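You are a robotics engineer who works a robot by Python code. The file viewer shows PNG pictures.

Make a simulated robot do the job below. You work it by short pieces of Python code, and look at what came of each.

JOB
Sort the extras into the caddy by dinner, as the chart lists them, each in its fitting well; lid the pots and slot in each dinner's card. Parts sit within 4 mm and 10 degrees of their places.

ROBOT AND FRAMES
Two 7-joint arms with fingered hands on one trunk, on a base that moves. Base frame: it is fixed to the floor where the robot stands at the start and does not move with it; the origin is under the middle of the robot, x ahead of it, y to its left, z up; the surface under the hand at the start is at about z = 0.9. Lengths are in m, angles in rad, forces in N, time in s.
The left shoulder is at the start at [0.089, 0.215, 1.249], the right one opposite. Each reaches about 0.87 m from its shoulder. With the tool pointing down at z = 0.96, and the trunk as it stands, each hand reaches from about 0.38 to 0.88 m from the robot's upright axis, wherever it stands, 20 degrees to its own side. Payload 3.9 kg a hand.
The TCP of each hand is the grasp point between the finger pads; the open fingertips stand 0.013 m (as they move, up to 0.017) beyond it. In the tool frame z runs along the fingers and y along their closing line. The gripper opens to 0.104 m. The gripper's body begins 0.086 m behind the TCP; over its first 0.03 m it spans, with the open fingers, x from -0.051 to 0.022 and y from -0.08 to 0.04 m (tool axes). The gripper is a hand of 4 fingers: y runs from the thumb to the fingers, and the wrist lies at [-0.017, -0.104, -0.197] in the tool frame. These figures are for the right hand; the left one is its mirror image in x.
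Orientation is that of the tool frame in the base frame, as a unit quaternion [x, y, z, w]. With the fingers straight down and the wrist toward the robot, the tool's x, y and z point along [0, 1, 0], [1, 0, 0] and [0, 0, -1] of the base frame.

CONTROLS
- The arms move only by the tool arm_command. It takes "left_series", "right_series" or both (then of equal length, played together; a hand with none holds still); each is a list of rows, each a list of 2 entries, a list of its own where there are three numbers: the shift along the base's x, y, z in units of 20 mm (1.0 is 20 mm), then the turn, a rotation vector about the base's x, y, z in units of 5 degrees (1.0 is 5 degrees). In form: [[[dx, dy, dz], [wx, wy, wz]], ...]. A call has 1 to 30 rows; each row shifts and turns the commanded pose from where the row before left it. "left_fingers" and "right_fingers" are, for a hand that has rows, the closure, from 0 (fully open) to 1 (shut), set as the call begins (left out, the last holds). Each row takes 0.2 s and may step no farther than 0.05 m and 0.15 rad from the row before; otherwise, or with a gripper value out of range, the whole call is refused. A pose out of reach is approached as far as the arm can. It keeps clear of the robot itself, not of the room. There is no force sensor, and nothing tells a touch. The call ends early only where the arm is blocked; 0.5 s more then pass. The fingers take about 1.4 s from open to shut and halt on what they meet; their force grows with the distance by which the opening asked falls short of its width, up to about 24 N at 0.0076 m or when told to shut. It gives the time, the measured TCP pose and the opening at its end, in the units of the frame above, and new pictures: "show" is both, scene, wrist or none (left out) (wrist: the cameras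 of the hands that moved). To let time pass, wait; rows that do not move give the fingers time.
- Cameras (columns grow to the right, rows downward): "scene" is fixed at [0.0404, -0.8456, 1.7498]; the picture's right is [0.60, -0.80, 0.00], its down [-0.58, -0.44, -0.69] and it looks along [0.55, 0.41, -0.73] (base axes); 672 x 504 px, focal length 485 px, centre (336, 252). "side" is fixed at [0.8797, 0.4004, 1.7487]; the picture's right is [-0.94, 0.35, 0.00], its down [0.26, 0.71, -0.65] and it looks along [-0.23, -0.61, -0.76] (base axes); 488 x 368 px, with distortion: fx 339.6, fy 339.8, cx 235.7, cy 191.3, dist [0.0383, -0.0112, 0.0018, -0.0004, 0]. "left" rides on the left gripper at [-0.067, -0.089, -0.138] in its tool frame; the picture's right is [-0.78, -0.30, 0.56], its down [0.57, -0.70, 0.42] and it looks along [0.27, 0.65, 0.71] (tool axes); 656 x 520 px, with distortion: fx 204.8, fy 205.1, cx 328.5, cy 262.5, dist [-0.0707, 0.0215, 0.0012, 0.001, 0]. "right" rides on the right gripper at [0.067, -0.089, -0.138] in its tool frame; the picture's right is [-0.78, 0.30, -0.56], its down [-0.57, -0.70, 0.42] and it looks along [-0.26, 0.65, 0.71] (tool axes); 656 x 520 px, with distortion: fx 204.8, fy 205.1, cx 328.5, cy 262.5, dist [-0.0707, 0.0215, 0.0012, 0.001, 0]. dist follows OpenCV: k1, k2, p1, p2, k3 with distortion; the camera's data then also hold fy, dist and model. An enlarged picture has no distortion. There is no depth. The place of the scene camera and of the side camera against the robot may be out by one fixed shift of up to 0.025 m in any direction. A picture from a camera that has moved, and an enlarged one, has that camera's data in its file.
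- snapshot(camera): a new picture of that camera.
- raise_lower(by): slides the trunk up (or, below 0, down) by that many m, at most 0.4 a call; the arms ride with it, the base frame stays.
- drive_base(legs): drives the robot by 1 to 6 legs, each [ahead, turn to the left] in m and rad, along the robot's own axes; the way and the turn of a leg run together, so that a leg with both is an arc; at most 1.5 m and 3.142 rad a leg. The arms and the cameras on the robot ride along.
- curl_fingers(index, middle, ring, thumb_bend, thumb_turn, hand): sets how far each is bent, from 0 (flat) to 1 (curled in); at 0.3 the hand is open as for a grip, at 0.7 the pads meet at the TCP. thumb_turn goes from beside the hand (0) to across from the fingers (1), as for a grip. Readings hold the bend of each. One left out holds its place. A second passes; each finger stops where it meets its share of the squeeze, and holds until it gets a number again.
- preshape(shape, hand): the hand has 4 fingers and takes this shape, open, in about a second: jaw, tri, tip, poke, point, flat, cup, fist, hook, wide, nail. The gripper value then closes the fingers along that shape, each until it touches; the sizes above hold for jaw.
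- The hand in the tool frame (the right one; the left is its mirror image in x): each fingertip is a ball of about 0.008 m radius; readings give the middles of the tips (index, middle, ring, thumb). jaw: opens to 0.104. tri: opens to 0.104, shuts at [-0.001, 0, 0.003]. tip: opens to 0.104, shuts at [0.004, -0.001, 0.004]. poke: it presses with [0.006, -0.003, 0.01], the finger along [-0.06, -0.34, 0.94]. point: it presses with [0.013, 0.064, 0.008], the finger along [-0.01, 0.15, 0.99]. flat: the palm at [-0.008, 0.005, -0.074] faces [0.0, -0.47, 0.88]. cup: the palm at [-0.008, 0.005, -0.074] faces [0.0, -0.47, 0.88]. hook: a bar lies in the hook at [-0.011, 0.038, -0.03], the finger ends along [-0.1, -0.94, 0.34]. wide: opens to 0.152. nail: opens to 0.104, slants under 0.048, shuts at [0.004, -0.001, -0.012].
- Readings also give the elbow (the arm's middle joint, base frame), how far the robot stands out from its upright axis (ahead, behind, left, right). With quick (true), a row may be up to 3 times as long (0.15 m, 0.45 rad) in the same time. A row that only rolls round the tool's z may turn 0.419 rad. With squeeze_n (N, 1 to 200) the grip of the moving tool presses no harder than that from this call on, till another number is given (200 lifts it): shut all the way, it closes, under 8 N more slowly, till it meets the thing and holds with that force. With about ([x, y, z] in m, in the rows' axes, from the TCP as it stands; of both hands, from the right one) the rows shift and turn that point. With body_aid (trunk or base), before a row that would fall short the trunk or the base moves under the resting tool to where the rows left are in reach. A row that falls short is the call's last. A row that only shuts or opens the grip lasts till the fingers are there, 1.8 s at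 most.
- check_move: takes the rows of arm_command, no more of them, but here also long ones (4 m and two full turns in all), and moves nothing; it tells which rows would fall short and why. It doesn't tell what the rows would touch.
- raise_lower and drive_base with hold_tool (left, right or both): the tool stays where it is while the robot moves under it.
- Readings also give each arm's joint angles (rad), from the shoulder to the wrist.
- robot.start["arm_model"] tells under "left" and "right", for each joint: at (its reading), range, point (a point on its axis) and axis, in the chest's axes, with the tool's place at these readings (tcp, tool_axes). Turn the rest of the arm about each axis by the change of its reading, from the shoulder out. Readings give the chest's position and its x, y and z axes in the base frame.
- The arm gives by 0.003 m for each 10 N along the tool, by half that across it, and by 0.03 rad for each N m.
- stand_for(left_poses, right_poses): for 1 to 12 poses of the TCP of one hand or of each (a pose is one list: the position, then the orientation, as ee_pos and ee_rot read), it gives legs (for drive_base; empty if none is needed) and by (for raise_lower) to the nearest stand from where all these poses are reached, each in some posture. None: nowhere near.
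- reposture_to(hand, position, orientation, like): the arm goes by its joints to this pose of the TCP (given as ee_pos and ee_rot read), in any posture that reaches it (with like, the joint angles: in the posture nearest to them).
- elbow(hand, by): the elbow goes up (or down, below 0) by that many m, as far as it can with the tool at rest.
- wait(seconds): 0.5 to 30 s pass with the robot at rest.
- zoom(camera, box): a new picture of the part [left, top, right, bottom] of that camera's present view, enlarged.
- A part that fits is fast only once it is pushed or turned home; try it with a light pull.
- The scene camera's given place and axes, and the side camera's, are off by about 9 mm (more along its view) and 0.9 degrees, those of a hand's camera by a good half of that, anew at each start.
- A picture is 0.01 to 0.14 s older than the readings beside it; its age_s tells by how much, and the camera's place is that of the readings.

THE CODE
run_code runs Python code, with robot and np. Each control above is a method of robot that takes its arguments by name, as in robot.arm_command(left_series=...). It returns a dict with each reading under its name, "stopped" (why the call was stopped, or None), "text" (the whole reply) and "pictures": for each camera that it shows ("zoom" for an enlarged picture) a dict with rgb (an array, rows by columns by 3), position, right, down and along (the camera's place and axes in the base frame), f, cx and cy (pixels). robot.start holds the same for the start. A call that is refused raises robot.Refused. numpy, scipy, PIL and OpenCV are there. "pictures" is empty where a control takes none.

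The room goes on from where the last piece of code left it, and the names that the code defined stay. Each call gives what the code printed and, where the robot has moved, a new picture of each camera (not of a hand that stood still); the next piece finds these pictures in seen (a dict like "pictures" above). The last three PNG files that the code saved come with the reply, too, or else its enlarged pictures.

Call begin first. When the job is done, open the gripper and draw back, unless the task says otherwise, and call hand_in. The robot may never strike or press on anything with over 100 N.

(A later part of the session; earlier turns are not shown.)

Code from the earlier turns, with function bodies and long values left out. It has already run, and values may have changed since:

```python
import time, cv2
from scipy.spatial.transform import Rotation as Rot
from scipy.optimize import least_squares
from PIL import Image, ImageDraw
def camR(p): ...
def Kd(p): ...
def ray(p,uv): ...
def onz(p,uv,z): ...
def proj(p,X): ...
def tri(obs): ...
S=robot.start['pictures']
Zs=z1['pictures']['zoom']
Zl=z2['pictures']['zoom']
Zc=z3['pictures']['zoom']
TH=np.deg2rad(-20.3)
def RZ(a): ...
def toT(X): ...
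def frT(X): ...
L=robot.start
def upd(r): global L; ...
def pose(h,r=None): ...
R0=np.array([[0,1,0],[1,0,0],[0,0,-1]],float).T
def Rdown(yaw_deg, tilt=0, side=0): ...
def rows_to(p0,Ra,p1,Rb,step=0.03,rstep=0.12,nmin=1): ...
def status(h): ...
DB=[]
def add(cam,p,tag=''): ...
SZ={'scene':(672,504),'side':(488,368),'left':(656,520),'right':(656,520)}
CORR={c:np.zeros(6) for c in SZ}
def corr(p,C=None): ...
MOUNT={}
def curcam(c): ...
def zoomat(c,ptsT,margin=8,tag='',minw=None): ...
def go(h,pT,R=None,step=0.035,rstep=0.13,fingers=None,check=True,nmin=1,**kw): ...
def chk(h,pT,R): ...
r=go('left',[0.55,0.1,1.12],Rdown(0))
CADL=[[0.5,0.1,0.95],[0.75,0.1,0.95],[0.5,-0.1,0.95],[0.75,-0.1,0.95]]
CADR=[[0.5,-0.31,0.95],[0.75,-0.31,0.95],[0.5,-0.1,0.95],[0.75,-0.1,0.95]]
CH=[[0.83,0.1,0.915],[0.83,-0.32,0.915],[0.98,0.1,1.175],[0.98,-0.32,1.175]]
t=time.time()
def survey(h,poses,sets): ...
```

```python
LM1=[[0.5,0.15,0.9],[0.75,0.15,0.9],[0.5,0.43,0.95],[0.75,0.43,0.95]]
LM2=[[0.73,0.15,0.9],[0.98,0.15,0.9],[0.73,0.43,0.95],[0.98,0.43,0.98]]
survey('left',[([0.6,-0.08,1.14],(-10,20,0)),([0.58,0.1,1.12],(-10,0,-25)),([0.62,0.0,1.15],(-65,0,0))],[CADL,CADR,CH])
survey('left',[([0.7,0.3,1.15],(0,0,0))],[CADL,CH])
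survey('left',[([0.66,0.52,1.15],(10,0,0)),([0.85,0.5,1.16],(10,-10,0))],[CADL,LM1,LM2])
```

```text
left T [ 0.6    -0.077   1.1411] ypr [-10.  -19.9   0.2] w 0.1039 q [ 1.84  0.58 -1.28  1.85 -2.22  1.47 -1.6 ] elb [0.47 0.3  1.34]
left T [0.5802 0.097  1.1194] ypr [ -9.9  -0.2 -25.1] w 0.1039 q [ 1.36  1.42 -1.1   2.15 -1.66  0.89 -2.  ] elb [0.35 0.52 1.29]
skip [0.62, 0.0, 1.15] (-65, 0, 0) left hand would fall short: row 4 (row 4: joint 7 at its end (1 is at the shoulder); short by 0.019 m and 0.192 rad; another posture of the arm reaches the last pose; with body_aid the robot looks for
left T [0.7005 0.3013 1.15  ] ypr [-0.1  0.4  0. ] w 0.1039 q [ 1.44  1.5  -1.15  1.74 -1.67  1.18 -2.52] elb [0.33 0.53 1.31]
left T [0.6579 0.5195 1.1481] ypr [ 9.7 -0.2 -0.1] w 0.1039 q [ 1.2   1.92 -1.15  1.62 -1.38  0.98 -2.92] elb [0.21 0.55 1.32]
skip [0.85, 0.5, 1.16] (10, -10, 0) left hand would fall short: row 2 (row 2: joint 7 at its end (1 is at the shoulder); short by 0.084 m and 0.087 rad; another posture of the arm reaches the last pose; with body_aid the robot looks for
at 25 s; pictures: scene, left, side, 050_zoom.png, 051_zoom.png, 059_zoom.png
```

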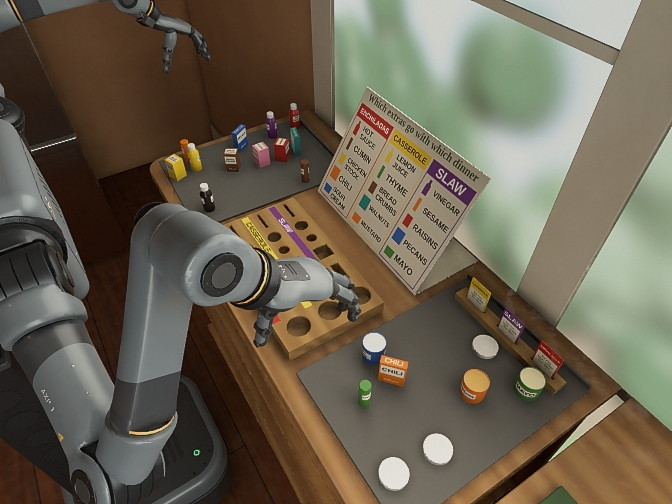

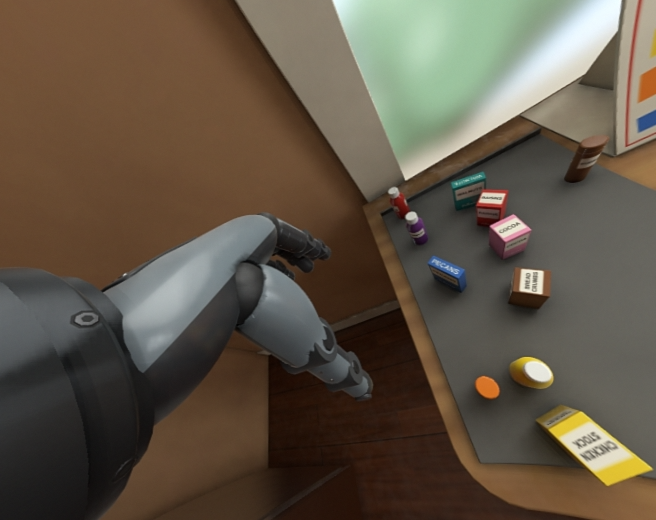

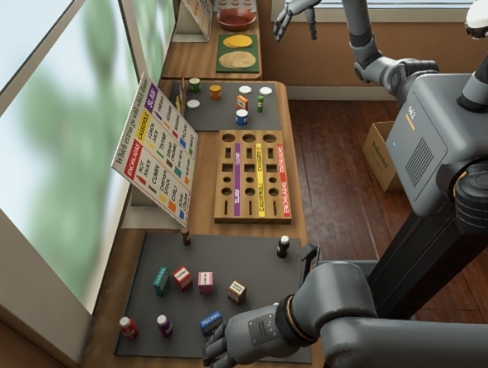

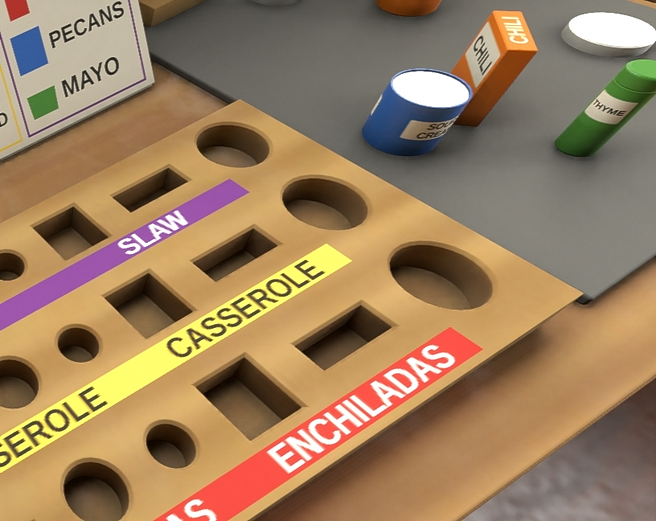

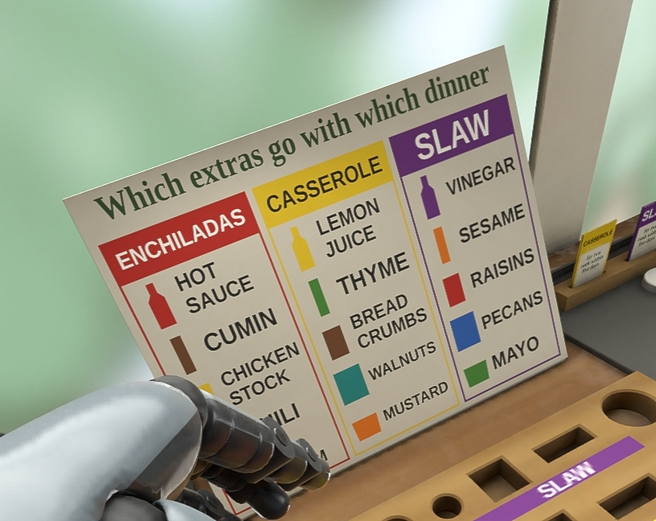

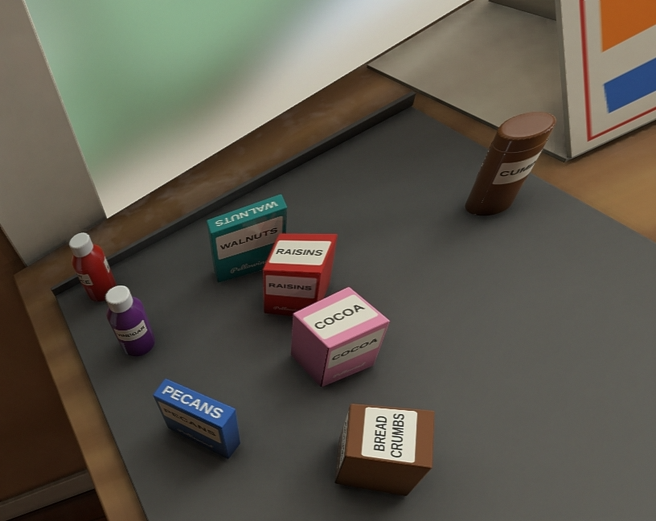

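```python
RM1=[[0.5,-0.35,0.9],[0.75,-0.35,0.9],[0.5,-0.64,0.93],[0.75,-0.64,0.93]]
RM2=[[0.73,-0.35,0.9],[0.98,-0.35,0.9],[0.73,-0.64,0.93],[0.98,-0.64,0.98]]
zoomat('left',[[0.53,0.3,0.9],[0.65,0.3,1.0],[0.53,0.43,0.9],[0.65,0.43,1.0]],tag='lmat')
for s in [CADL,CADR,CH,LM1,LM2,RM1,RM2]: zoomat('side',s,tag='cal')
survey('right',[([0.58,-0.36,1.12],(0,0,0)),([0.62,-0.22,1.08],(0,0,0)),([0.62,-0.2,1.12],(30,0,0)),([0.64,-0.3,1.16],(-30,0,0)),([0.6,-0.3,1.14],(15,-25,0)),([0.62,-0.2,1.14],(10,15,0)),([0.58,-0.32,1.12],(10,0,25))],[CADL,CADR,CH])
```

```text
right T [ 0.5808 -0.3633  1.1203] ypr [-0.1  0.3 -0.1] w 0.1032 q [-0.18  1.24  0.56  2.24  1.24 -1.49  0.44] elb [ 0.18 -0.44  1.14]
right T [ 0.6206 -0.2161  1.0812] ypr [-0.1  0.1 -0.2] w 0.1032 q [ 0.25  1.38 -0.11  2.38  1.03 -1.39  0.91] elb [ 0.25 -0.44  1.18]
right T [ 0.62   -0.2004  1.1173] ypr [30.  -0.1  0.1] w 0.1032 q [ 0.3   1.35  0.04  2.27  1.44 -1.33  0.3 ] elb [ 0.26 -0.44  1.18]
right T [ 0.6393 -0.2985  1.1616] ypr [-30.1   0.2   0.2] w 0.1032 q [ 0.47  1.52 -0.13  2.21  1.12 -1.65  1.24] elb [ 0.26 -0.44  1.23]
right T [ 0.6009 -0.3004  1.1386] ypr [15.2 24.7 -0.1] w 0.1032 q [ 0.59  1.44 -0.16  1.96  1.59 -1.77  0.36] elb [ 0.29 -0.43  1.22]
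right T [ 0.6185 -0.1991  1.1399] ypr [ 10.3 -14.9  -0.5] w 0.1032 q [ 0.06  1.31  0.17  2.48  0.98 -1.23  0.75] elb [ 0.23 -0.44  1.16]
right T [ 0.5784 -0.3207  1.1197] ypr [10.1 -0.3 25.4] w 0.1032 q [-0.09  1.11  0.59  2.09  1.64 -1.48  0.32] elb [ 0.19 -0.43  1.11]
at 40 s; pictures: scene, right, side, 103_zoom.png, 104_zoom.png, 105_zoom.png
```

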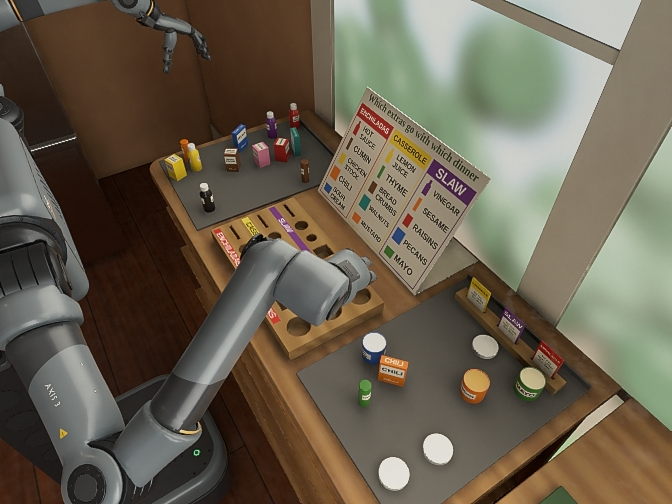

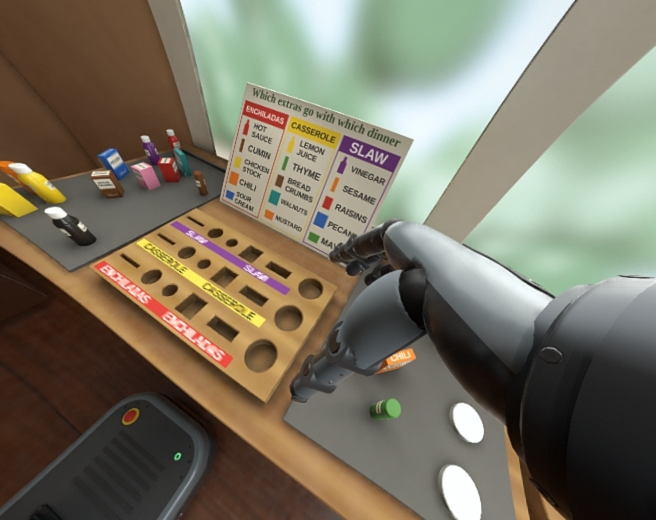

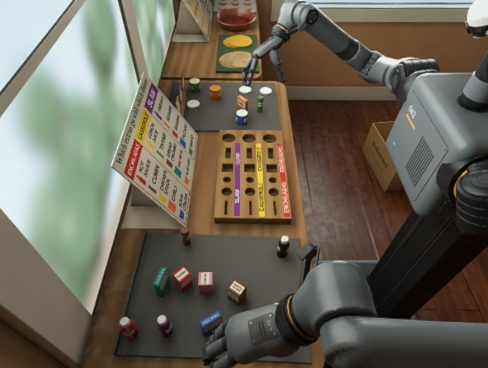

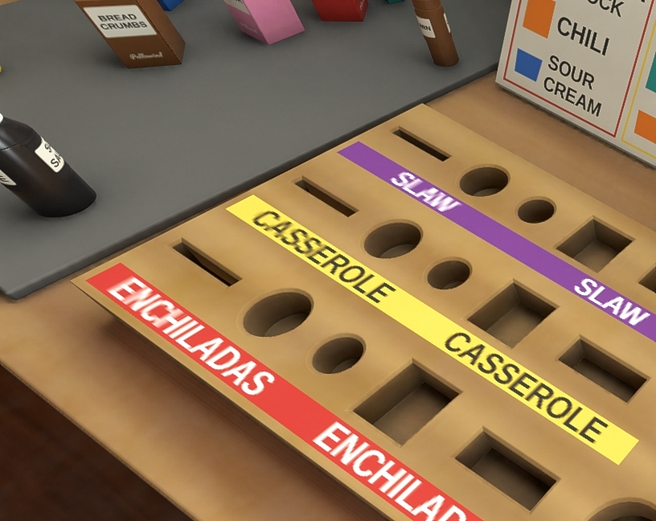

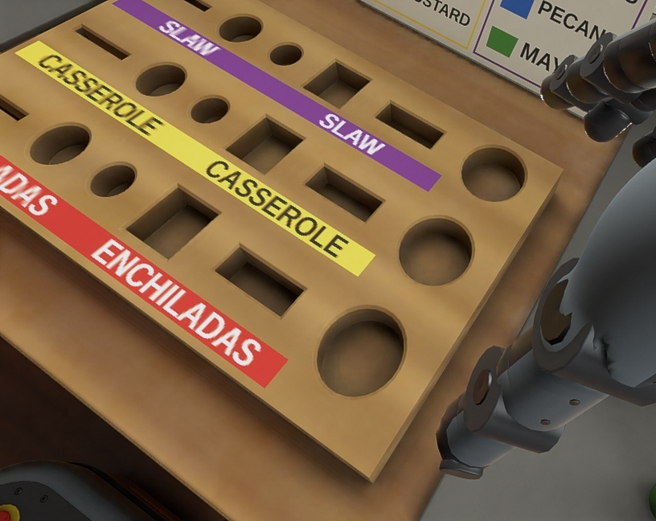

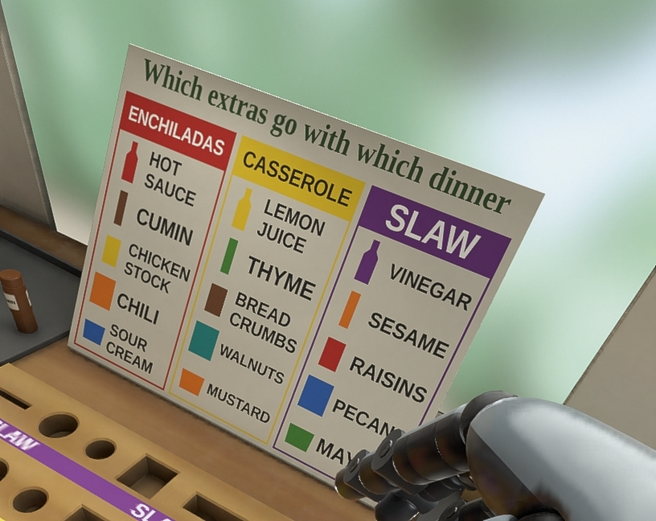

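```python
for s in [CH,LM1,LM2,RM1,RM2]: zoomat('scene',s,tag='cal')
r=go('right',[0.5,-0.62,1.15],Rdown(0));status('right');upd(robot.wait(seconds=0.5))
for s in [CADR,RM1,RM2]: zoomat('right',s,tag='cal')
for s in [CADL,CADR]: zoomat('scene',s,tag='cal')
def rect(p,O,ex,ey,W,H,res):
    # O,ex,ey in table frame
    j,i=np.meshgrid(np.arange(W),np.arange(H))
    X=frT(O+j[...,None]*res*ex+i[...,None]*res*ey).reshape(-1,3)
    Xc=(X-p['position'])@camR(p); x=Xc[:,0]/Xc[:,2]; y=Xc[:,1]/Xc[:,2]
    K,d=Kd(p); r2=x*x+y*y; k=1+d[0]*r2+d[1]*r2*r2
    xd=x*k+2*d[2]*x*y+d[3]*(r2+2*x*x); yd=y*k+d[2]*(r2+2*y*y)+2*d[3]*x*y
    mx=(K[0,0]*xd+K[0,2]-PO).reshape(H,W).astype(np.float32); my=(K[1,1]*yd+K[1,2]-PO).reshape(H,W).astype(np.float32)
    im=cv2.remap(np.ascontiguousarray(p['rgb']),mx,my,cv2.INTER_CUBIC)
    h,w=p['rgb'].shape[:2]
    ok=(mx>1)&(mx<w-2)&(my>1)&(my<h-2)&(Xc[:,2].reshape(H,W)>0)
    im[~ok]=0
    return im,ok
PO=0.5
def save(name,im): Image.fromarray(im).save(name)
def grid(ims,n):
    ims=list(ims)
    while len(ims)%n: ims.append(np.zeros_like(ims[0]))
    return np.vstack([np.hstack(ims[i:i+n]) for i in range(0,len(ims),n)])
print(len(DB),[(p['id'],p['cam'],int(p['f'])) for p in DB])
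cA,cB,cC,cD=[toT(x) for x in ([0.9546,-0.2508,1.1749],[0.8067,-0.6375,1.1725],[0.8209,-0.1935,0.915],[0.6697,-0.584,0.9124])]
print(cA,cB,cC,cD)
ex=np.array([0,-1.,0]); ey=(cC+cD-cA-cB)/2; ey[1]=0; ey/=np.linalg.norm(ey)
PL={'chart':[cA-0.02*ex-0.02*ey,ex,ey,900,700,0.0005],'caddy':[np.array([0.77,0.12,0.945]),np.array([0,-1.,0]),np.array([-1.,0,0]),920,600,0.0005]}
ims=[];ims2=[]
for p in DB:
    im,ok=rect(corr(p),*PL['chart'])
    if ok.mean()>0.6: ims.append(cv2.putText(cv2.resize(im,(300,233),interpolation=cv2.INTER_AREA),str(p['id']),(5,25),0,0.8,(0,0,255),2))
    im,ok=rect(corr(p),*PL['caddy'])
    if ok.mean()>0.5: ims2.append(cv2.putText(cv2.resize(im,(276,180),interpolation=cv2.INTER_AREA),str(p['id']),(5,25),0,0.8,(0,0,255),2))
save('a.png',grid(ims,5));save('b.png',grid(ims2,6))
```

```text
right T [ 0.5022 -0.6201  1.1504] ypr [-0.3  0.3  0.4] w 0.1032 q [-0.21  1.28  0.91  1.52  1.42 -1.62 -0.3 ] elb [ 0.17 -0.44  1.16]
58 [(0, 'scene', 485), (1, 'right', 204), (2, 'left', 204), (3, 'side', 339), (4, 'side', 1151), (5, 'left', 470), (6, 'scene', 1762), (7, 'left', 494), (8, 'left', 193), (9, 'left', 292), (10, 'left', 389), (11, 'left', 270), (12, 'left', 359), (13, 'left', 553), (14, 'left', 394), (15, 'left', 380), (16, 'left', 510), (17, 'left', 439), (18, 'left', 341), (19, 'left', 271), (20, 'left', 447), (21, 'left', 523), (22, 'left', 593), (23, 'left', 483), (24, 'left', 429), (25, 'left', 509), (26, 'side', 1626), (27, 'side', 1802), (28, 'side', 734), (29, 'side', 1123), (30, 'side', 1128), (31, 'side', 1952), (32, 'side', 1678), (33, 'right', 357), (34, 'right', 231), (35, 'right', 379), (36, 'right', 273), (37, 'right', 502), (38, 'right', 390), (39, 'right', 393), (40, 'right', 292), (41, 'right', 430), (42, 'right', 494), (43, 'right', 347),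 (44, 'right', 414), (45, 'right', 605), (46, 'right', 529), (47, 'right', 487), (48, 'scene', 1083), (49, 'scene', 2103), (50, 'scene', 2144), (51, 'scene', 1153), (52, 'scene', 1387), (53, 'right', 193), (54, 'right', 522), (55, 'right', 766), (56, 'scene', 2173), (57, 'scene', 1831)]
[0.9823 0.096  1.1749] [ 0.9778 -0.318   1.1725] [0.837  0.1033 0.915 ] [ 0.8307 -0.3154  0.9124]
at 43 s; pictures: scene, right, side, a.png, b.png
```

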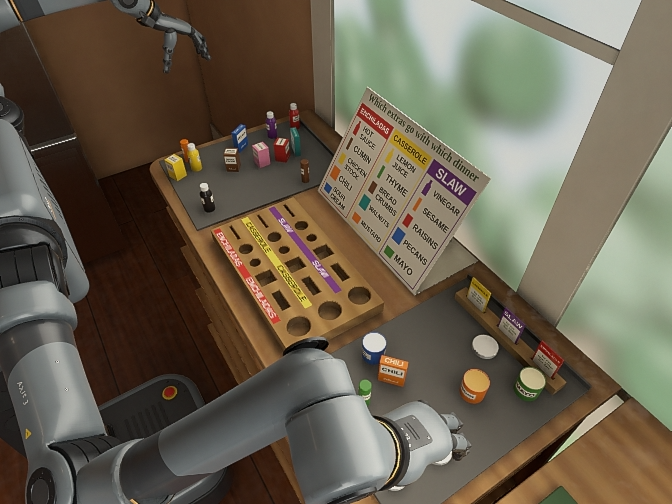

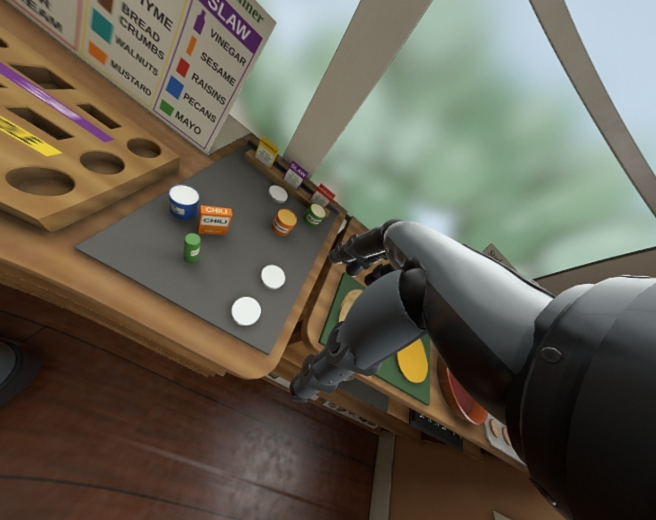

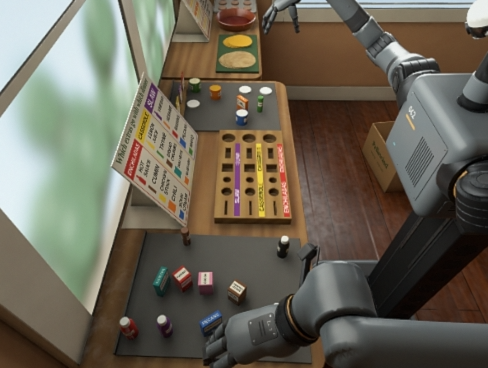

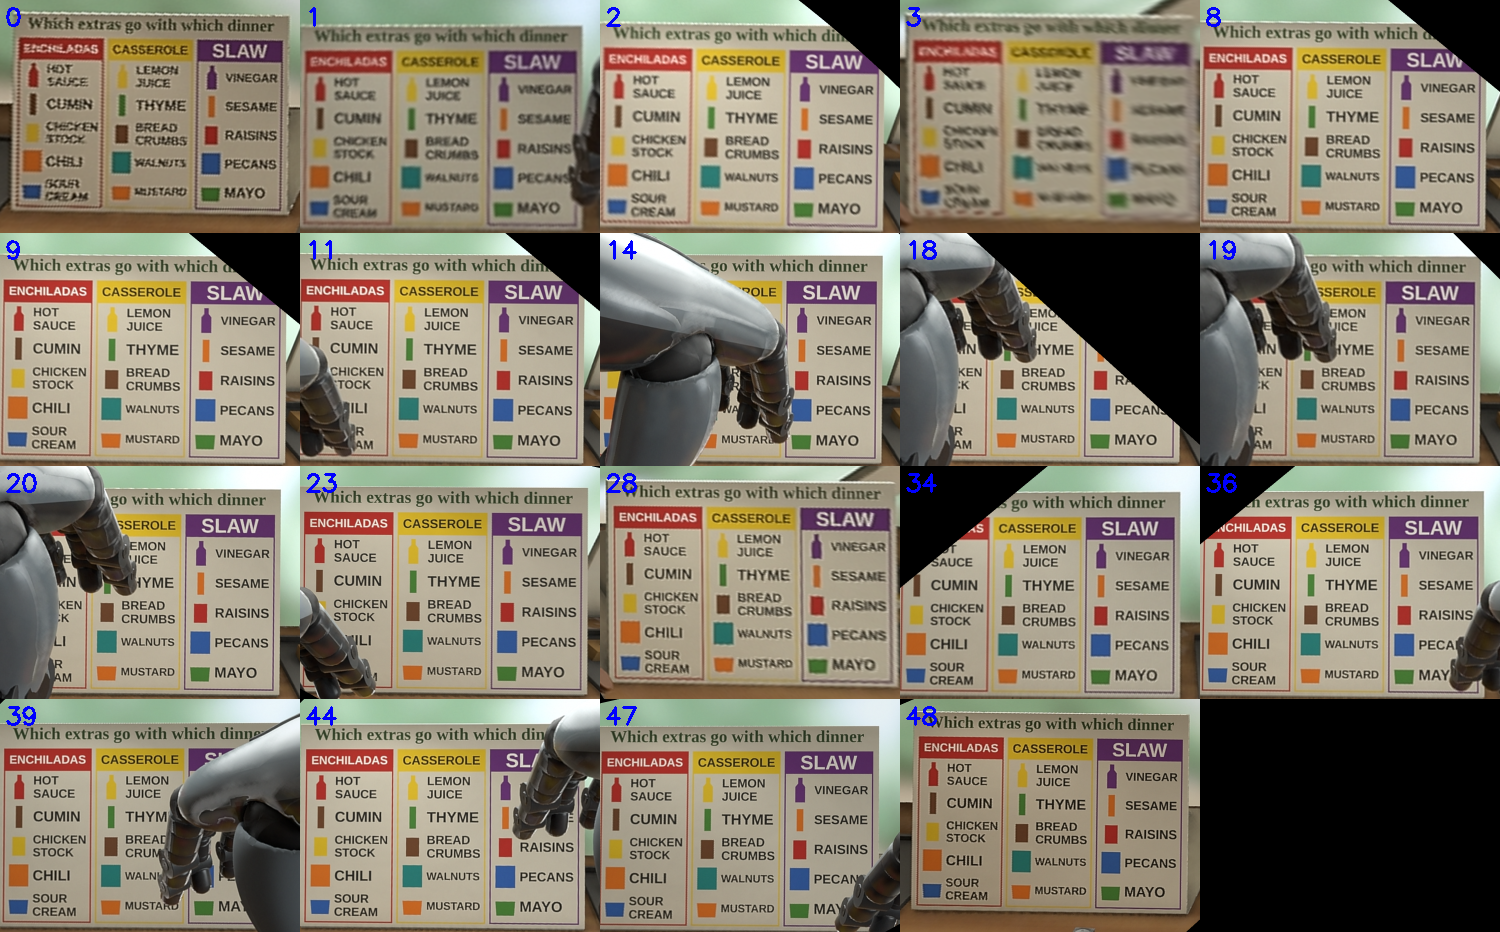

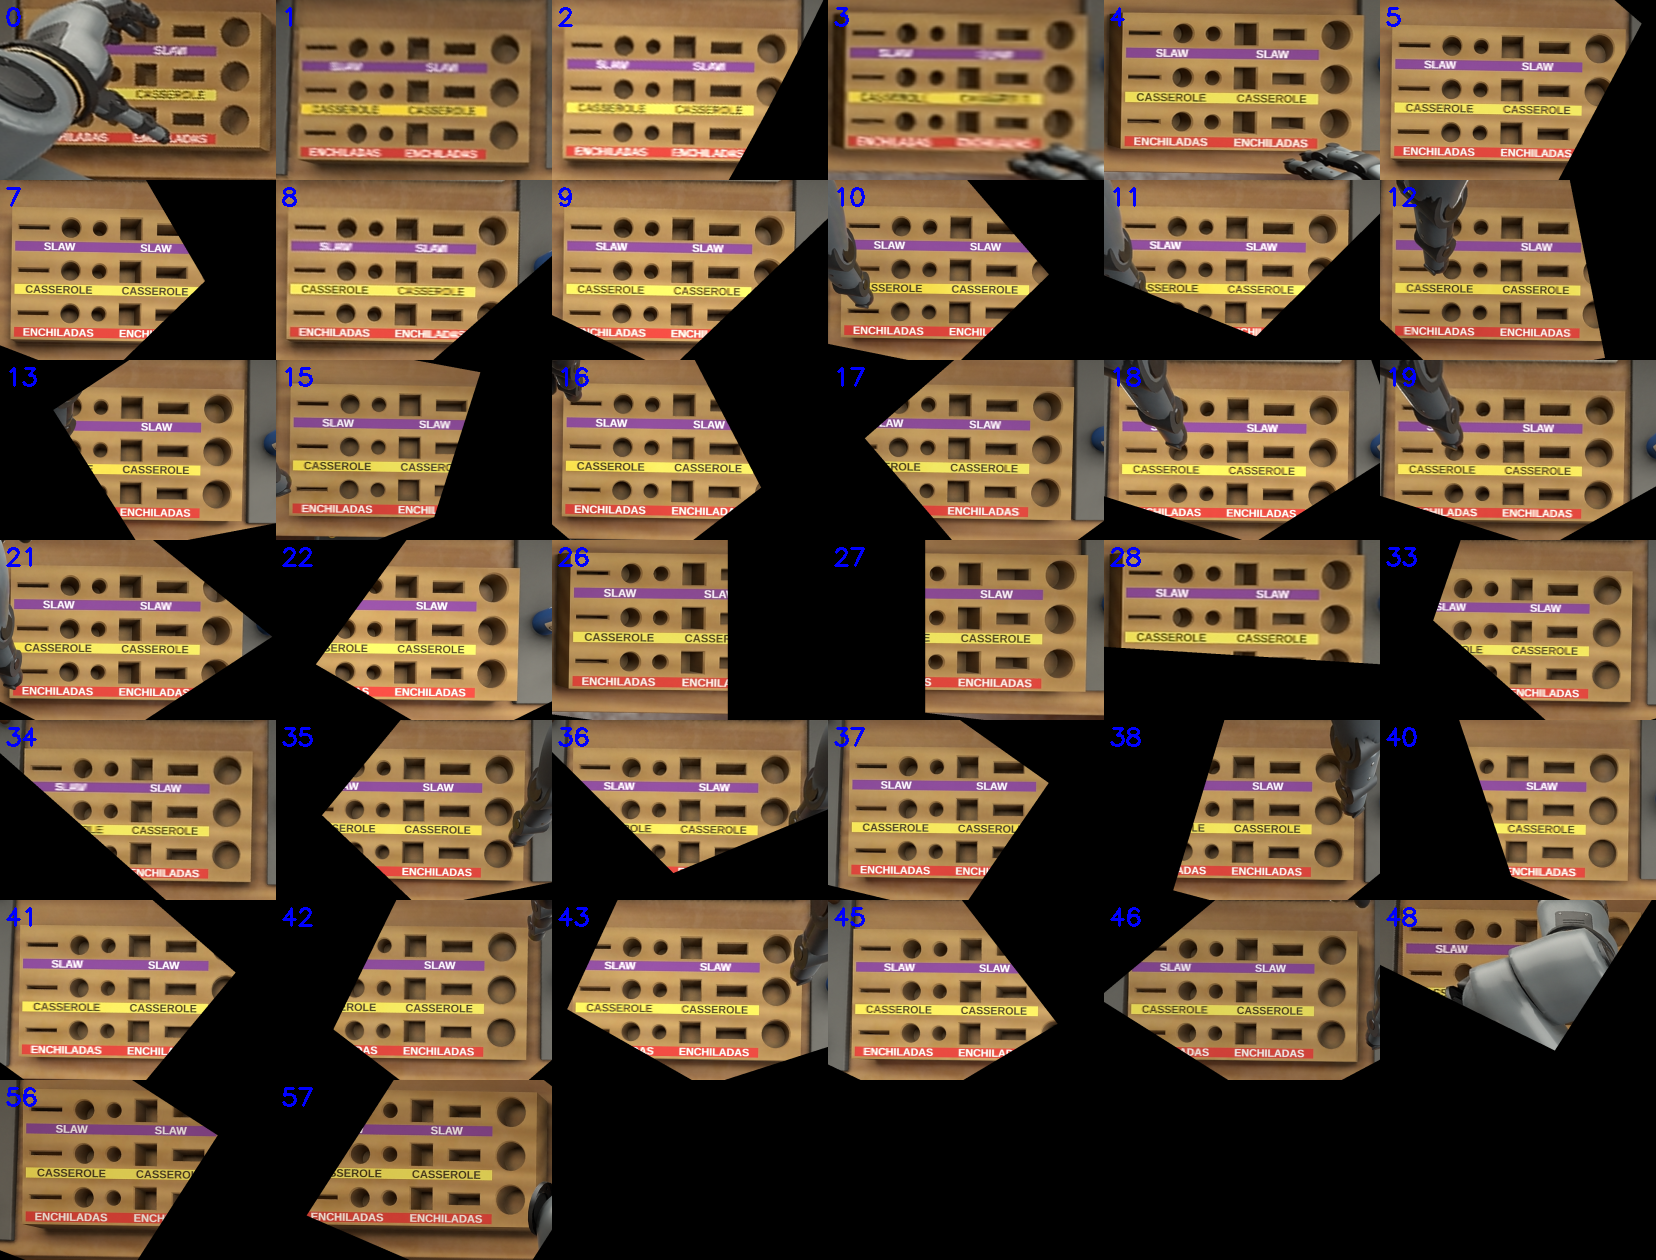

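```python
def gray(im): return cv2.GaussianBlur(cv2.cvtColor(im,cv2.COLOR_RGB2GRAY).astype(np.float32),(0,0),1.2)
def subpix(m):
    _,v,_,(x,y)=cv2.minMaxLoc(m)
    if x in(0,m.shape[1]-1) or y in(0,m.shape[0]-1): return None
    dx=(m[y,x-1]-m[y,x+1])/(2*(m[y,x-1]-2*m[y,x]+m[y,x+1])); dy=(m[y-1,x]-m[y+1,x])/(2*(m[y-1,x]-2*m[y,x]+m[y+1,x]))
    return x+dx,y+dy,v
def matchplane(name,refid,search,ids,thr=0.85):
    O,ex,ey,W,H,res=PL[name]
    ref,rok=rect(corr(DB[refid]),*PL[name]); g=gray(ref); pts=[]
    if name=='chart':
        hw,hh=34,24
        for y in range(70,H-60,50):
            for x in range(60,W-50,60):
                t=g[y-hh:y+hh+1,x-hw:x+hw+1]
                gx=cv2.Sobel(t,cv2.CV_32F,1,0);gy=cv2.Sobel(t,cv2.CV_32F,0,1)
                if rok[y-hh:y+hh+1,x-hw:x+hw+1].all() and min(gx.std(),gy.std())>22: pts.append((x,y))
    else:
        hw,hh=34,19
        hsv=cv2.cvtColor(ref,cv2.COLOR_RGB2HSV).astype(int)
        ms=[(hsv[...,0]>120)&(hsv[...,0]<155)&(hsv[...,1]>80),(hsv[...,0]>24)&(hsv[...,0]<35)&(hsv[...,1]>100),((hsv[...,0]<5)|(hsv[...,0]>172))&(hsv[...,1]>120)]
        for m in ms:
            yy,xx=np.nonzero(m); k=(xx>np.percentile(xx,1))&(xx<np.percentile(xx,99))
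            for x in range(int(np.percentile(xx,1)),int(np.percentile(xx,99.5))+10,35):
                s=abs(xx-x)<40; y=int(np.median(yy[s]))
                if x-hw<0 or y+hh+1>H: continue
                t=g[y-hh:y+hh+1,x-hw:x+hw+1]
                if rok[y-hh:y+hh+1,x-hw:x+hw+1].all() and cv2.Sobel(t,cv2.CV_32F,1,0).std()>15: pts.append((x,y))
    obs=[]
    for i in ids:
        p=corr(DB[i]); im,ok=rect(p,*PL[name])
        if ok.mean()<0.15: continue
        gi=gray(im); cand=[]
        for k,(x,y) in enumerate(pts):
            x0,y0=max(0,x-hw-search),max(0,y-hh-search)
            m=cv2.matchTemplate(gi[y0:y+hh+search+1,x0:x+hw+search+1],g[y-hh:y+hh+1,x-hw:x+hw+1],cv2.TM_CCOEFF_NORMED)
            s=subpix(m)
            if s is None or s[2]<thr: continue
            X,Y=x0+s[0]+hw,y0+s[1]+hh
            if not ok[int(Y)-hh:int(Y)+hh+1,int(X)-hw:int(X)+hw+1].all(): continue
            cand.append((k,X,Y))
        if len(cand)<5: continue
        c=np.array(cand); d=c[:,1:]-np.array(pts)[c[:,0].astype(int)]
        good=np.linalg.norm(d-np.median(d,0),axis=1)<max(4,search/4)
        for k,X,Y in c[good]:
            obs.append((i,(name,int(k)),proj(p,frT(O+X*res*ex+Y*res*ey))))
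    return obs
CAMS=['left','right','scene','side']
def BA(obs,x0=None,perview=False):
    keys=sorted({o[1] for o in obs}); cnt={k:0 for k in keys}
    for o in obs: cnt[o[1]]+=1
    obs=[o for o in obs if cnt[o[1]]>=4]; keys=sorted({o[1] for o in obs}); ki={k:i for i,k in enumerate(keys)}
    I=np.array([o[0] for o in obs]); J=np.array([ki[o[1]] for o in obs]); C=np.array([CAMS.index(DB[i]['cam']) for i in I])
    P0=np.array([DB[i]['position'] for i in I]); RR=np.array([camR(DB[i]) for i in I])
    V=np.array([camR(DB[o[0]]).T@ray(DB[o[0]],o[2]) for o in obs])
    vk=[(DB[i]['cam'],tuple(np.round(DB[i]['position'],3))) for i in I]; vs=sorted(set(vk)); VI=np.array([vs.index(k) for k in vk])
    hand=np.array([k[0] in('left','right') for k in vs])
    def f(x,full=False):
        c=x[:24].reshape(4,6)[C]
        if perview: c=c+(x[24:].reshape(-1,6)*hand[:,None])[VI]
        o=P0+np.einsum('nij,nj->ni',RR,c[:,:3]); v=np.einsum('nij,nj->ni',RR,Rot.from_rotvec(c[:,3:]).apply(V))
        M=np.eye(3)-v[:,:,None]*v[:,None,:]
        A=np.zeros((len(keys),3,3));b=np.zeros((len(keys),3)); np.add.at(A,J,M); np.add.at(b,J,np.einsum('nij,nj->ni',M,o))
        X=np.linalg.solve(A,b[...,None])[...,0]
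        e=np.einsum('nij,nj->ni',M,X[J]-o)*1000
        if full: return X,e
        pr=[(x[:24].reshape(4,6)/np.array([[.005]*3+[.008]*3]*2+[[.02]*3+[.015]*3]*2)).ravel()*0.3]
        if perview: pr.append((x[24:].reshape(-1,6)/np.array([.0004]*3+[.001]*3)).ravel()*0.5)
        return np.concatenate([e.ravel()]+pr)
    x0=np.concatenate([CORR[c] for c in CAMS]+([np.zeros(6*len(vs))] if perview else []))
    s=least_squares(f,x0,loss='soft_l1',f_scale=0.6,x_scale=0.001,max_nfev=25)
    X,e=f(s.x,True); en=np.linalg.norm(e,axis=1)
    for i,c in enumerate(CAMS):
        CORR[c]=s.x[6*i:6*i+6]; print(c,(CORR[c][:3]*1000).round(2),np.rad2deg(CORR[c][3:]).round(3),'n',(C==i).sum(),'med',np.median(en[C==i]).round(3))
    if perview: print('view sd',(s.x[24:].reshape(-1,6)[hand].std(0)*1000).round(2))
    return keys,toT(X),obs,en
def refit(keys,X):
    for name in PL:
        Y=X[[k[0]==name for k in keys]]; m=Y.mean(0); n=np.linalg.svd(Y-m)[2][2]
        O,ex,ey=PL[name][:3]; O=O-n*((O-m)@n); ex=ex-n*(ex@n); ex/=np.linalg.norm(ex); ey=ey-n*(ey@n)-ex*(ex@ey); ey/=np.linalg.norm(ey)
        PL[name][:3]=O,ex,ey; print(name,m,n,((Y-m)@n).std())
ids=[p['id'] for p in DB if p['id']>3]
t=time.time()
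obs=matchplane('chart',48,70,ids,0.8)+matchplane('caddy',46,70,ids,0.8); print(len(obs),time.time()-t)
keys,X,obs,en=BA(obs); refit(keys,X); print(time.time()-t)
```

```text
2492 16.628528356552124
left [-4.59 -3.65  2.89] [-0.289  0.379 -0.1  ] n 1049 med 0.52
right [-0.71 -5.65 -0.76] [ 0.276 -0.235  0.115] n 989 med 0.626
scene [-21.34  -4.81   5.67] [-0.298 -0.283  0.117] n 200 med 0.242
side [9.58 7.93 2.15] [-0.462  0.188 -0.154] n 239 med 0.219
chart [ 0.8931 -0.0953  1.042 ] [-0.8666  0.0087  0.4989] 0.00015825515467509385
caddy [ 0.5962 -0.0845  0.9368] [ 0.0008  0.0003 -1.    ] 0.00013690205412636154
17.524840831756592
at 43 s; pictures: none, as the robot has not moved
```

```python
obs=matchplane('chart',48,10,ids,0.88)+matchplane('caddy',46,10,ids,0.88); print(len(obs))
keys,X,obs,en=BA(obs); refit(keys,X)
I=np.array([o[0] for o in obs]); print({int(i):round(float(np.median(en[I==i])),2) for i in sorted(set(I))})
keys,X,obs,en=BA(obs,perview=True); refit(keys,X)
ZC=0.9368
O=np.array([0.74,0.12,ZC]); res=0.0003; W,H=1450,880
st=[]
for p in DB:
    if p['id']<4 or p['id'] in (48,): continue
    im,ok=rect(corr(p),O,np.array([0,-1.,0]),np.array([-1.,0,0]),W,H,res)
    if ok.mean()>0.3:
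        a=im.astype(np.float32); a[~ok]=np.nan; st.append(a)
med=np.nan_to_num(np.nanmedian(np.array(st),0)).astype(np.uint8); del st
save('a.png',med)
```

```text
2560
left [-4.67 -3.64  2.96] [-0.304  0.369 -0.115] n 1122 med 0.539
right [-0.79 -5.72 -0.71] [ 0.283 -0.224  0.111] n 980 med 0.614
scene [-20.75  -4.7    5.29] [-0.287 -0.31   0.12 ] n 196 med 0.194
side [9.17 7.79 1.53] [-0.48   0.203 -0.168] n 258 med 0.202
chart [ 0.8989 -0.0966  1.0516] [-0.8665  0.0092  0.4991] 0.00010044070808999391
caddy [ 0.5943 -0.0843  0.9368] [ 0.0008  0.0003 -1.    ] 6.969298703429473e-05
{4: 0.26, 5: 0.48, 7: 0.68, 8: 0.57, 9: 0.45, 10: 0.5, 11: 0.43, 12: 0.34, 13: 0.34, 14: 0.39, 15: 0.74, 16: 1.63, 17: 1.44, 18: 0.51, 19: 0.5, 20: 0.52, 21: 1.04, 22: 1.01, 23: 1.29, 26: 0.22, 27: 0.24, 28: 0.19, 32: 0.14, 33: 0.51, 34: 0.44, 35: 0.31, 36: 0.6, 37: 1.23, 38: 1.18, 39: 0.88, 40: 1.29, 41: 1.23, 42: 1.21, 43: 1.24, 44: 1.24, 45: 0.59, 46: 0.57, 47: 0.24, 48: 0.2, 50: 0.18, 53: 0.41, 56: 0.18, 57: 0.19}
left [-3.98 -4.24  3.25] [-0.247  0.365 -0.054] n 1122 med 0.097
right [ 0.35 -4.95 -0.23] [ 0.255 -0.173  0.18 ] n 980 med 0.078
scene [-21.46  -2.64   1.37] [-0.237 -0.175  0.16 ] n 196 med 0.183
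side [ 6.51  7.93 -1.45] [-0.485  0.268 -0.06 ] n 258 med 0.178
view sd [0.4  0.35 0.3  0.69 0.73 0.61]
chart [ 0.901  -0.0981  1.0509] [-0.8665  0.0111  0.499 ] 6.148696780469271e-05
caddy [ 0.5952 -0.0853  0.9354] [ 0.0014  0.0011 -1.    ] 3.2295173545919485e-05
at 43 s; pictures: a.png
```

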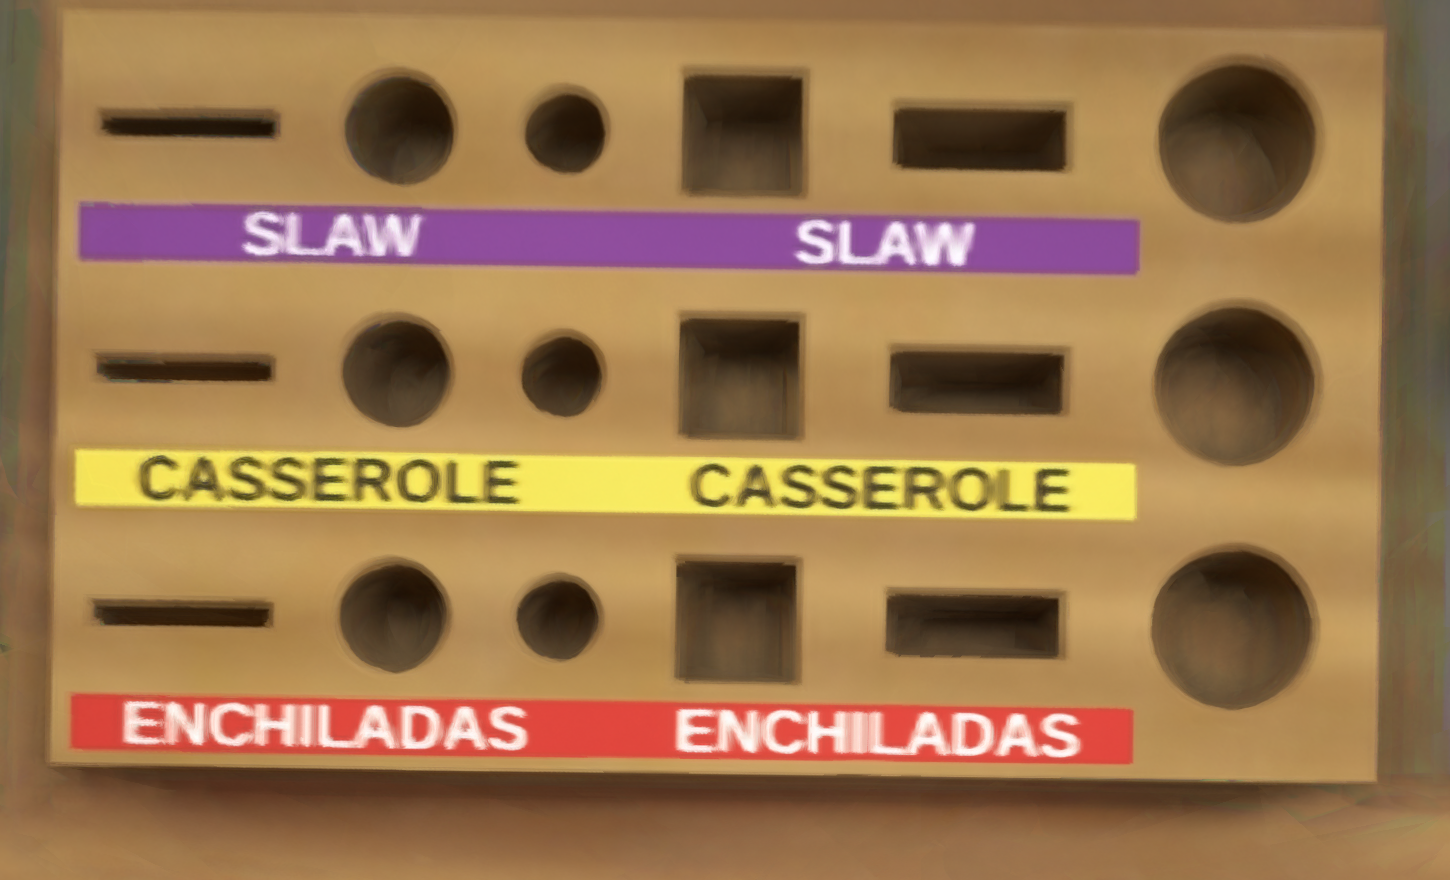

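```python
VCORR={}
def vkey(p): return (p['cam'],tuple(np.round(p['position'],3)))
def corr(p,C=None):
    x=(C or CORR)[p['cam']]+VCORR.get(vkey(p),0); q=dict(p); R=camR(p)
    q['position']=np.array(p['position'])+R@x[:3]; R2=R@Rot.from_rotvec(x[3:]).as_matrix()
    q['right'],q['down'],q['along']=R2.T
    return q
def BA2(obs):
    keys=sorted({o[1] for o in obs}); ki={k:i for i,k in enumerate(keys)}
    I=np.array([o[0] for o in obs]); J=np.array([ki[o[1]] for o in obs]); C=np.array([CAMS.index(DB[i]['cam']) for i in I])
    P0=np.array([DB[i]['position'] for i in I]); RR=np.array([camR(DB[i]) for i in I])
    V=np.array([camR(DB[o[0]]).T@ray(DB[o[0]],o[2]) for o in obs])
    vk=[vkey(DB[i]) for i in I]; vs=sorted(set(vk)); VI=np.array([vs.index(k) for k in vk])
    hand=np.array([k[0] in('left','right') for k in vs]); cad=np.array([k[0]=='caddy' for k in keys])
    def f(x,full=False):
        c=x[:24].reshape(4,6)[C]+(x[24:].reshape(-1,6)*hand[:,None])[VI]
        o=P0+np.einsum('nij,nj->ni',RR,c[:,:3]); v=np.einsum('nij,nj->ni',RR,Rot.from_rotvec(c[:,3:]).apply(V))
        M=np.eye(3)-v[:,:,None]*v[:,None,:]
        A=np.zeros((len(keys),3,3));b=np.zeros((len(keys),3)); np.add.at(A,J,M); np.add.at(b,J,np.einsum('nij,nj->ni',M,o))
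        X=np.linalg.solve(A,b[...,None])[...,0]
        e=np.einsum('nij,nj->ni',M,X[J]-o)*1000
        if full: return X,e
        en=np.linalg.norm(e,axis=1,keepdims=True); e=e/np.sqrt(np.sqrt(1+(en/0.25)**2))/0.35
        return np.concatenate([e.ravel(),(X[cad,2]-X[cad,2].mean())/0.0001,(x[:24].reshape(4,6)/np.array([[.004]*3+[.006]*3]*2+[[.02]*3+[.015]*3]*2)).ravel(),(x[24:].reshape(-1,6)/np.array([.0005]*3+[.001]*3)).ravel()])
    x0=np.concatenate([CORR[c] for c in CAMS]+[np.zeros(6*len(vs))])
    s=least_squares(f,x0,x_scale=0.001,max_nfev=25)
    X,e=f(s.x,True); en=np.linalg.norm(e,axis=1)
    sd=np.sqrt(np.diag(np.linalg.inv(s.jac.T@s.jac)))
    for i,c in enumerate(CAMS):
        CORR[c]=s.x[6*i:6*i+6]; print(c,(CORR[c][:3]*1000).round(2),np.rad2deg(CORR[c][3:]).round(3),'med',np.median(en[C==i]).round(3),'sd',(sd[6*i:6*i+6]*1000).round(2))
    for k,x in zip(vs,s.x[24:].reshape(-1,6)):
        if k[0] in('left','right'): VCORR[k]=x
    print('view sd',(s.x[24:].reshape(-1,6)[hand].std(0)*1000).round(2))
    return keys,X
keys,XW=BA2(obs); refit(keys,toT(XW))
ZC=XW[[k[0]=='caddy' for k in keys]][:,2].mean()
Y=toT(XW[[k[0]=='caddy' for k in keys]]); 
TH0=TH; TH=np.deg2rad(-21.15)
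O=np.array([0.74,0.13,ZC]); res=0.0003; W,H=1450,880
def mosaic(ids,O,W,H,res,minc=0.3):
    st=[]
    for i in ids:
        im,ok=rect(corr(DB[i]),O,np.array([0,-1.,0]),np.array([-1.,0,0]),W,H,res)
        if ok.mean()>minc:
            a=im.astype(np.float32); a[~ok]=np.nan; st.append(a)
    return np.nan_to_num(np.nanmedian(np.array(st),0)).astype(np.uint8)
med=mosaic([i for i in range(4,58) if i not in(48,8,53)],O,W,H,res)
save('a.png',med);print(ZC)
```

```text
left [-3.98 -4.02  3.49] [-0.281  0.426 -0.092] med 0.094 sd [0.53 0.5  0.54 0.72 0.7  0.78]
right [ 0.21 -5.08 -0.14] [ 0.198 -0.18   0.133] med 0.076 sd [0.53 0.5  0.55 0.69 0.66 0.78]
scene [-21.22  -3.89   1.66] [-0.322 -0.197  0.171] med 0.184 sd [0.96 0.73 1.21 0.48 0.84 0.73]
side [ 6.01  9.07 -0.9 ] [-0.431  0.313 -0.111] med 0.18 sd [1.01 0.71 1.33 0.38 0.77 0.75]
view sd [0.45 0.36 0.34 0.64 0.76 0.59]
chart [ 0.9008 -0.098   1.0504] [-0.866   0.0115  0.5   ] 6.0550304782292714e-05
caddy [ 0.5949 -0.0855  0.9352] [ 0.0001  0.     -1.    ] 3.15347712138555e-05
0.9352179137954216
at 43 s; pictures: a.png
```

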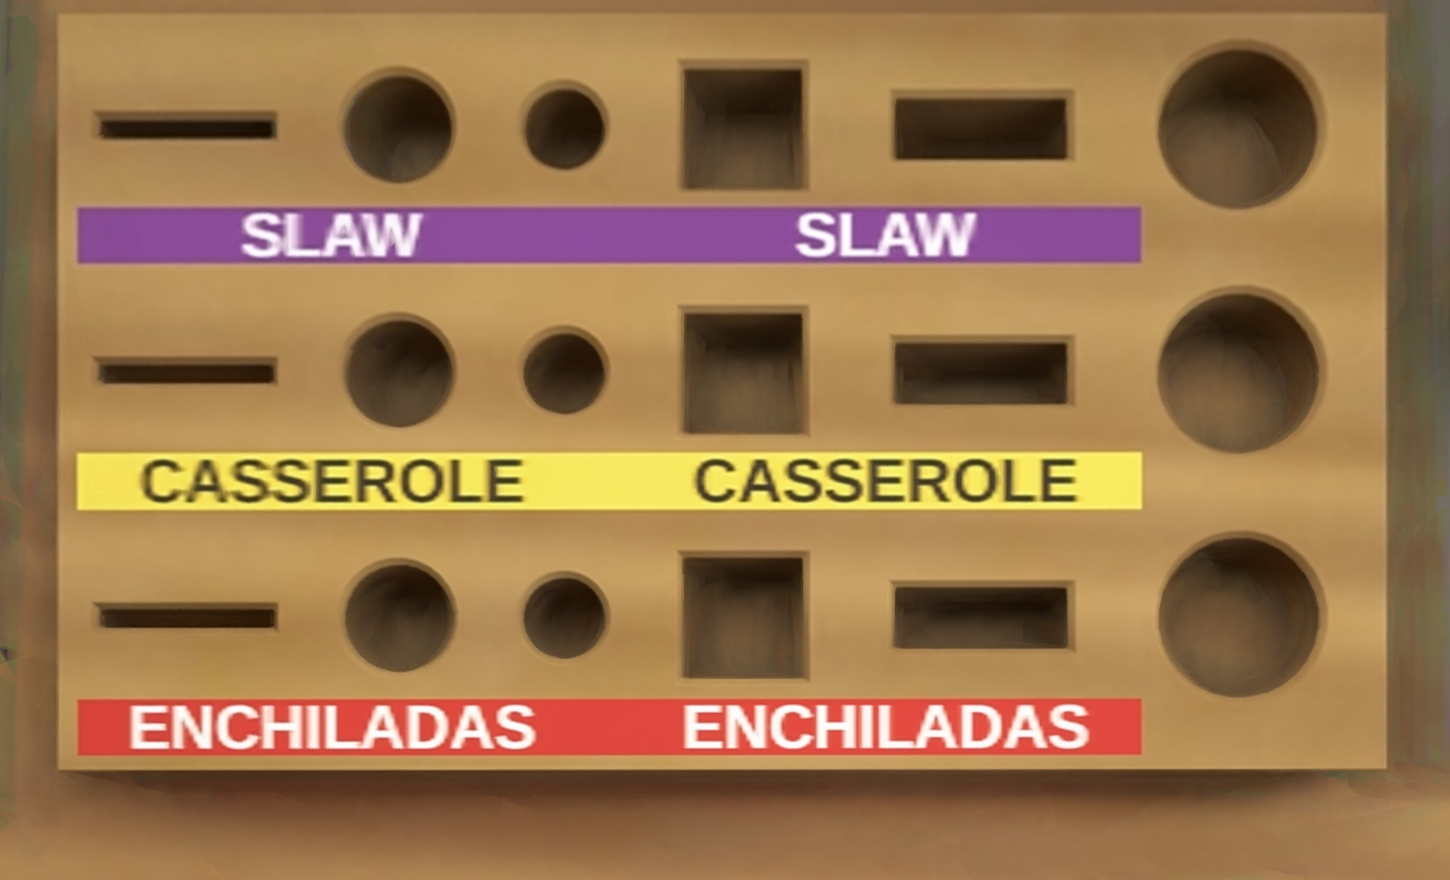

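```python
ROW={'slaw':0.74-125*0.0003,'cass':0.74-370.5*0.0003,'ench':0.74-616*0.0003}
COL={k:0.13-x*0.0003 for k,x in dict(card=185.5,bottle=399,jar=565.3,box=744.3,packet=983,pot=1240.5).items()}
print(ROW,COL)
AM=robot.start['arm_model']
def fk(h,q,allp=False):
    m=AM[h]; R=np.eye(3); t=np.zeros(3); pts=[]
    for i in range(7):
        a=np.array(m['axis'][i]);a=a/np.linalg.norm(a); c=np.array(m['point'][i]); pts.append(R@c+t)
        Ri=Rot.from_rotvec(a*(q[i]-m['at'][i])).as_matrix()
        t=R@(c-Ri@c)+t; R=R@Ri
    p=R@np.array(m['tcp'])+t; Rt=R@np.array(m['tool_axes']).T
    Rc=np.array(L['chest axes']).T; pc=np.array(L['chest position'])
    if allp: return pc+Rc@p,Rc@Rt,np.array(pts)@Rc.T+pc
    return pc+Rc@p,Rc@Rt
for h in('left','right'):
    p,R=fk(h,L[h+'_joint angles']); print(h,p-pose(h)[0],Rot.from_matrix(R@pose(h)[1].T).as_rotvec())
def ik(h,pT,R,q0,w=0.002):
    rg=np.array(AM[h]['range']); q0=np.clip(q0,rg[:,0]+1e-3,rg[:,1]-1e-3); p=frT(pT)
    def f(q):
        a,b=fk(h,q); return np.r_[a-p,0.3*Rot.from_matrix(b@R.T).as_rotvec(),w*(q-q0)]
    s=least_squares(f,q0,bounds=(rg[:,0],rg[:,1])); return s.x,np.linalg.norm(s.fun[:6])
rng=np.random.default_rng(0); rg=np.array(AM['left']['range'])
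for k in range(14):
    q,e=ik('left',[0.66,0.3,1.15],Rdown(0),rng.uniform(rg[:,0],rg[:,1])*0.7)
    if e<0.002: print(q.round(2),toT(fk('left',q,True)[2][3]).round(2))
```

```text
{'slaw': 0.7025, 'cass': 0.62885, 'ench': 0.5552} {'card': 0.07435, 'bottle': 0.010300000000000017, 'jar': -0.03958999999999996, 'box': -0.09328999999999996, 'packet': -0.1649, 'pot': -0.24214999999999998}
left [-0.0018  0.0003  0.0015] [-0.0015 -0.0009  0.0006]
right [-0.0014  0.0002  0.0018] [ 0.0004 -0.0004 -0.0012]
[ 0.72  0.95 -0.05  1.88 -2.21  1.77 -2.68] [0.36 0.5  1.13]
[ 2.58 -0.4   2.48  1.86 -1.51 -1.07 -0.93] [0.33 0.06 1.39]
[ 1.01 -0.4   0.49  1.95 -0.59 -1.99 -0.4 ] [0.4  0.15 1.09]
[ 1.05  1.45 -0.64  1.87 -1.79  1.35 -2.48] [0.31 0.55 1.27]
[ 1.59  1.6  -1.31  1.89 -1.63  1.13 -2.45] [0.3  0.54 1.33]
[ 1.37  1.57 -1.06  1.88 -1.68  1.2  -2.45] [0.3  0.54 1.31]
[ 2.58 -0.4   2.48  1.86 -1.51 -1.07 -0.93] [0.33 0.06 1.39]
[ 0.91  1.42 -0.6   2.23  1.2  -1.41  0.99] [0.31 0.55 1.24]
[-0.29  2.55  0.4   2.14  1.78 -0.61  1.03] [0.25 0.44 1.46]
at 43 s; pictures: none, as the robot has not moved
```

```python
r=go('left',[0.62,0.45,1.22],Rdown(10));status('left')
q,e=ik('left',[0.62,0.45,1.22],Rdown(10),np.array([0.6,1.4,-0.1,2.1,1.2,-1.41,0.9]));print(q,e)
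r=upd(robot.reposture_to(hand='left',position=list(map(float,frT([0.62,0.45,1.22]))),orientation=list(map(float,Rot.from_matrix(Rdown(10)).as_quat())),like=list(map(float,q))))
print(r['stopped']);status('left')
```

```text
left T [0.6202 0.4497 1.2214] ypr [10.1  0.   0.2] w 0.1039 q [ 1.34  1.93 -1.    1.79 -1.44  1.23 -2.72] elb [0.2  0.56 1.34]
[ 0.4155  1.4655  0.1527  2.1082  1.3179 -1.6275  0.7493] 1.5330624835486442e-05
None
left T [0.6201 0.4487 1.2204] ypr [10.   0.   0.2] w 0.104 q [ 0.42  1.47  0.15  2.11  1.32 -1.63  0.75] elb [0.25 0.57 1.22]
at 49 s; pictures: scene, left, side
```

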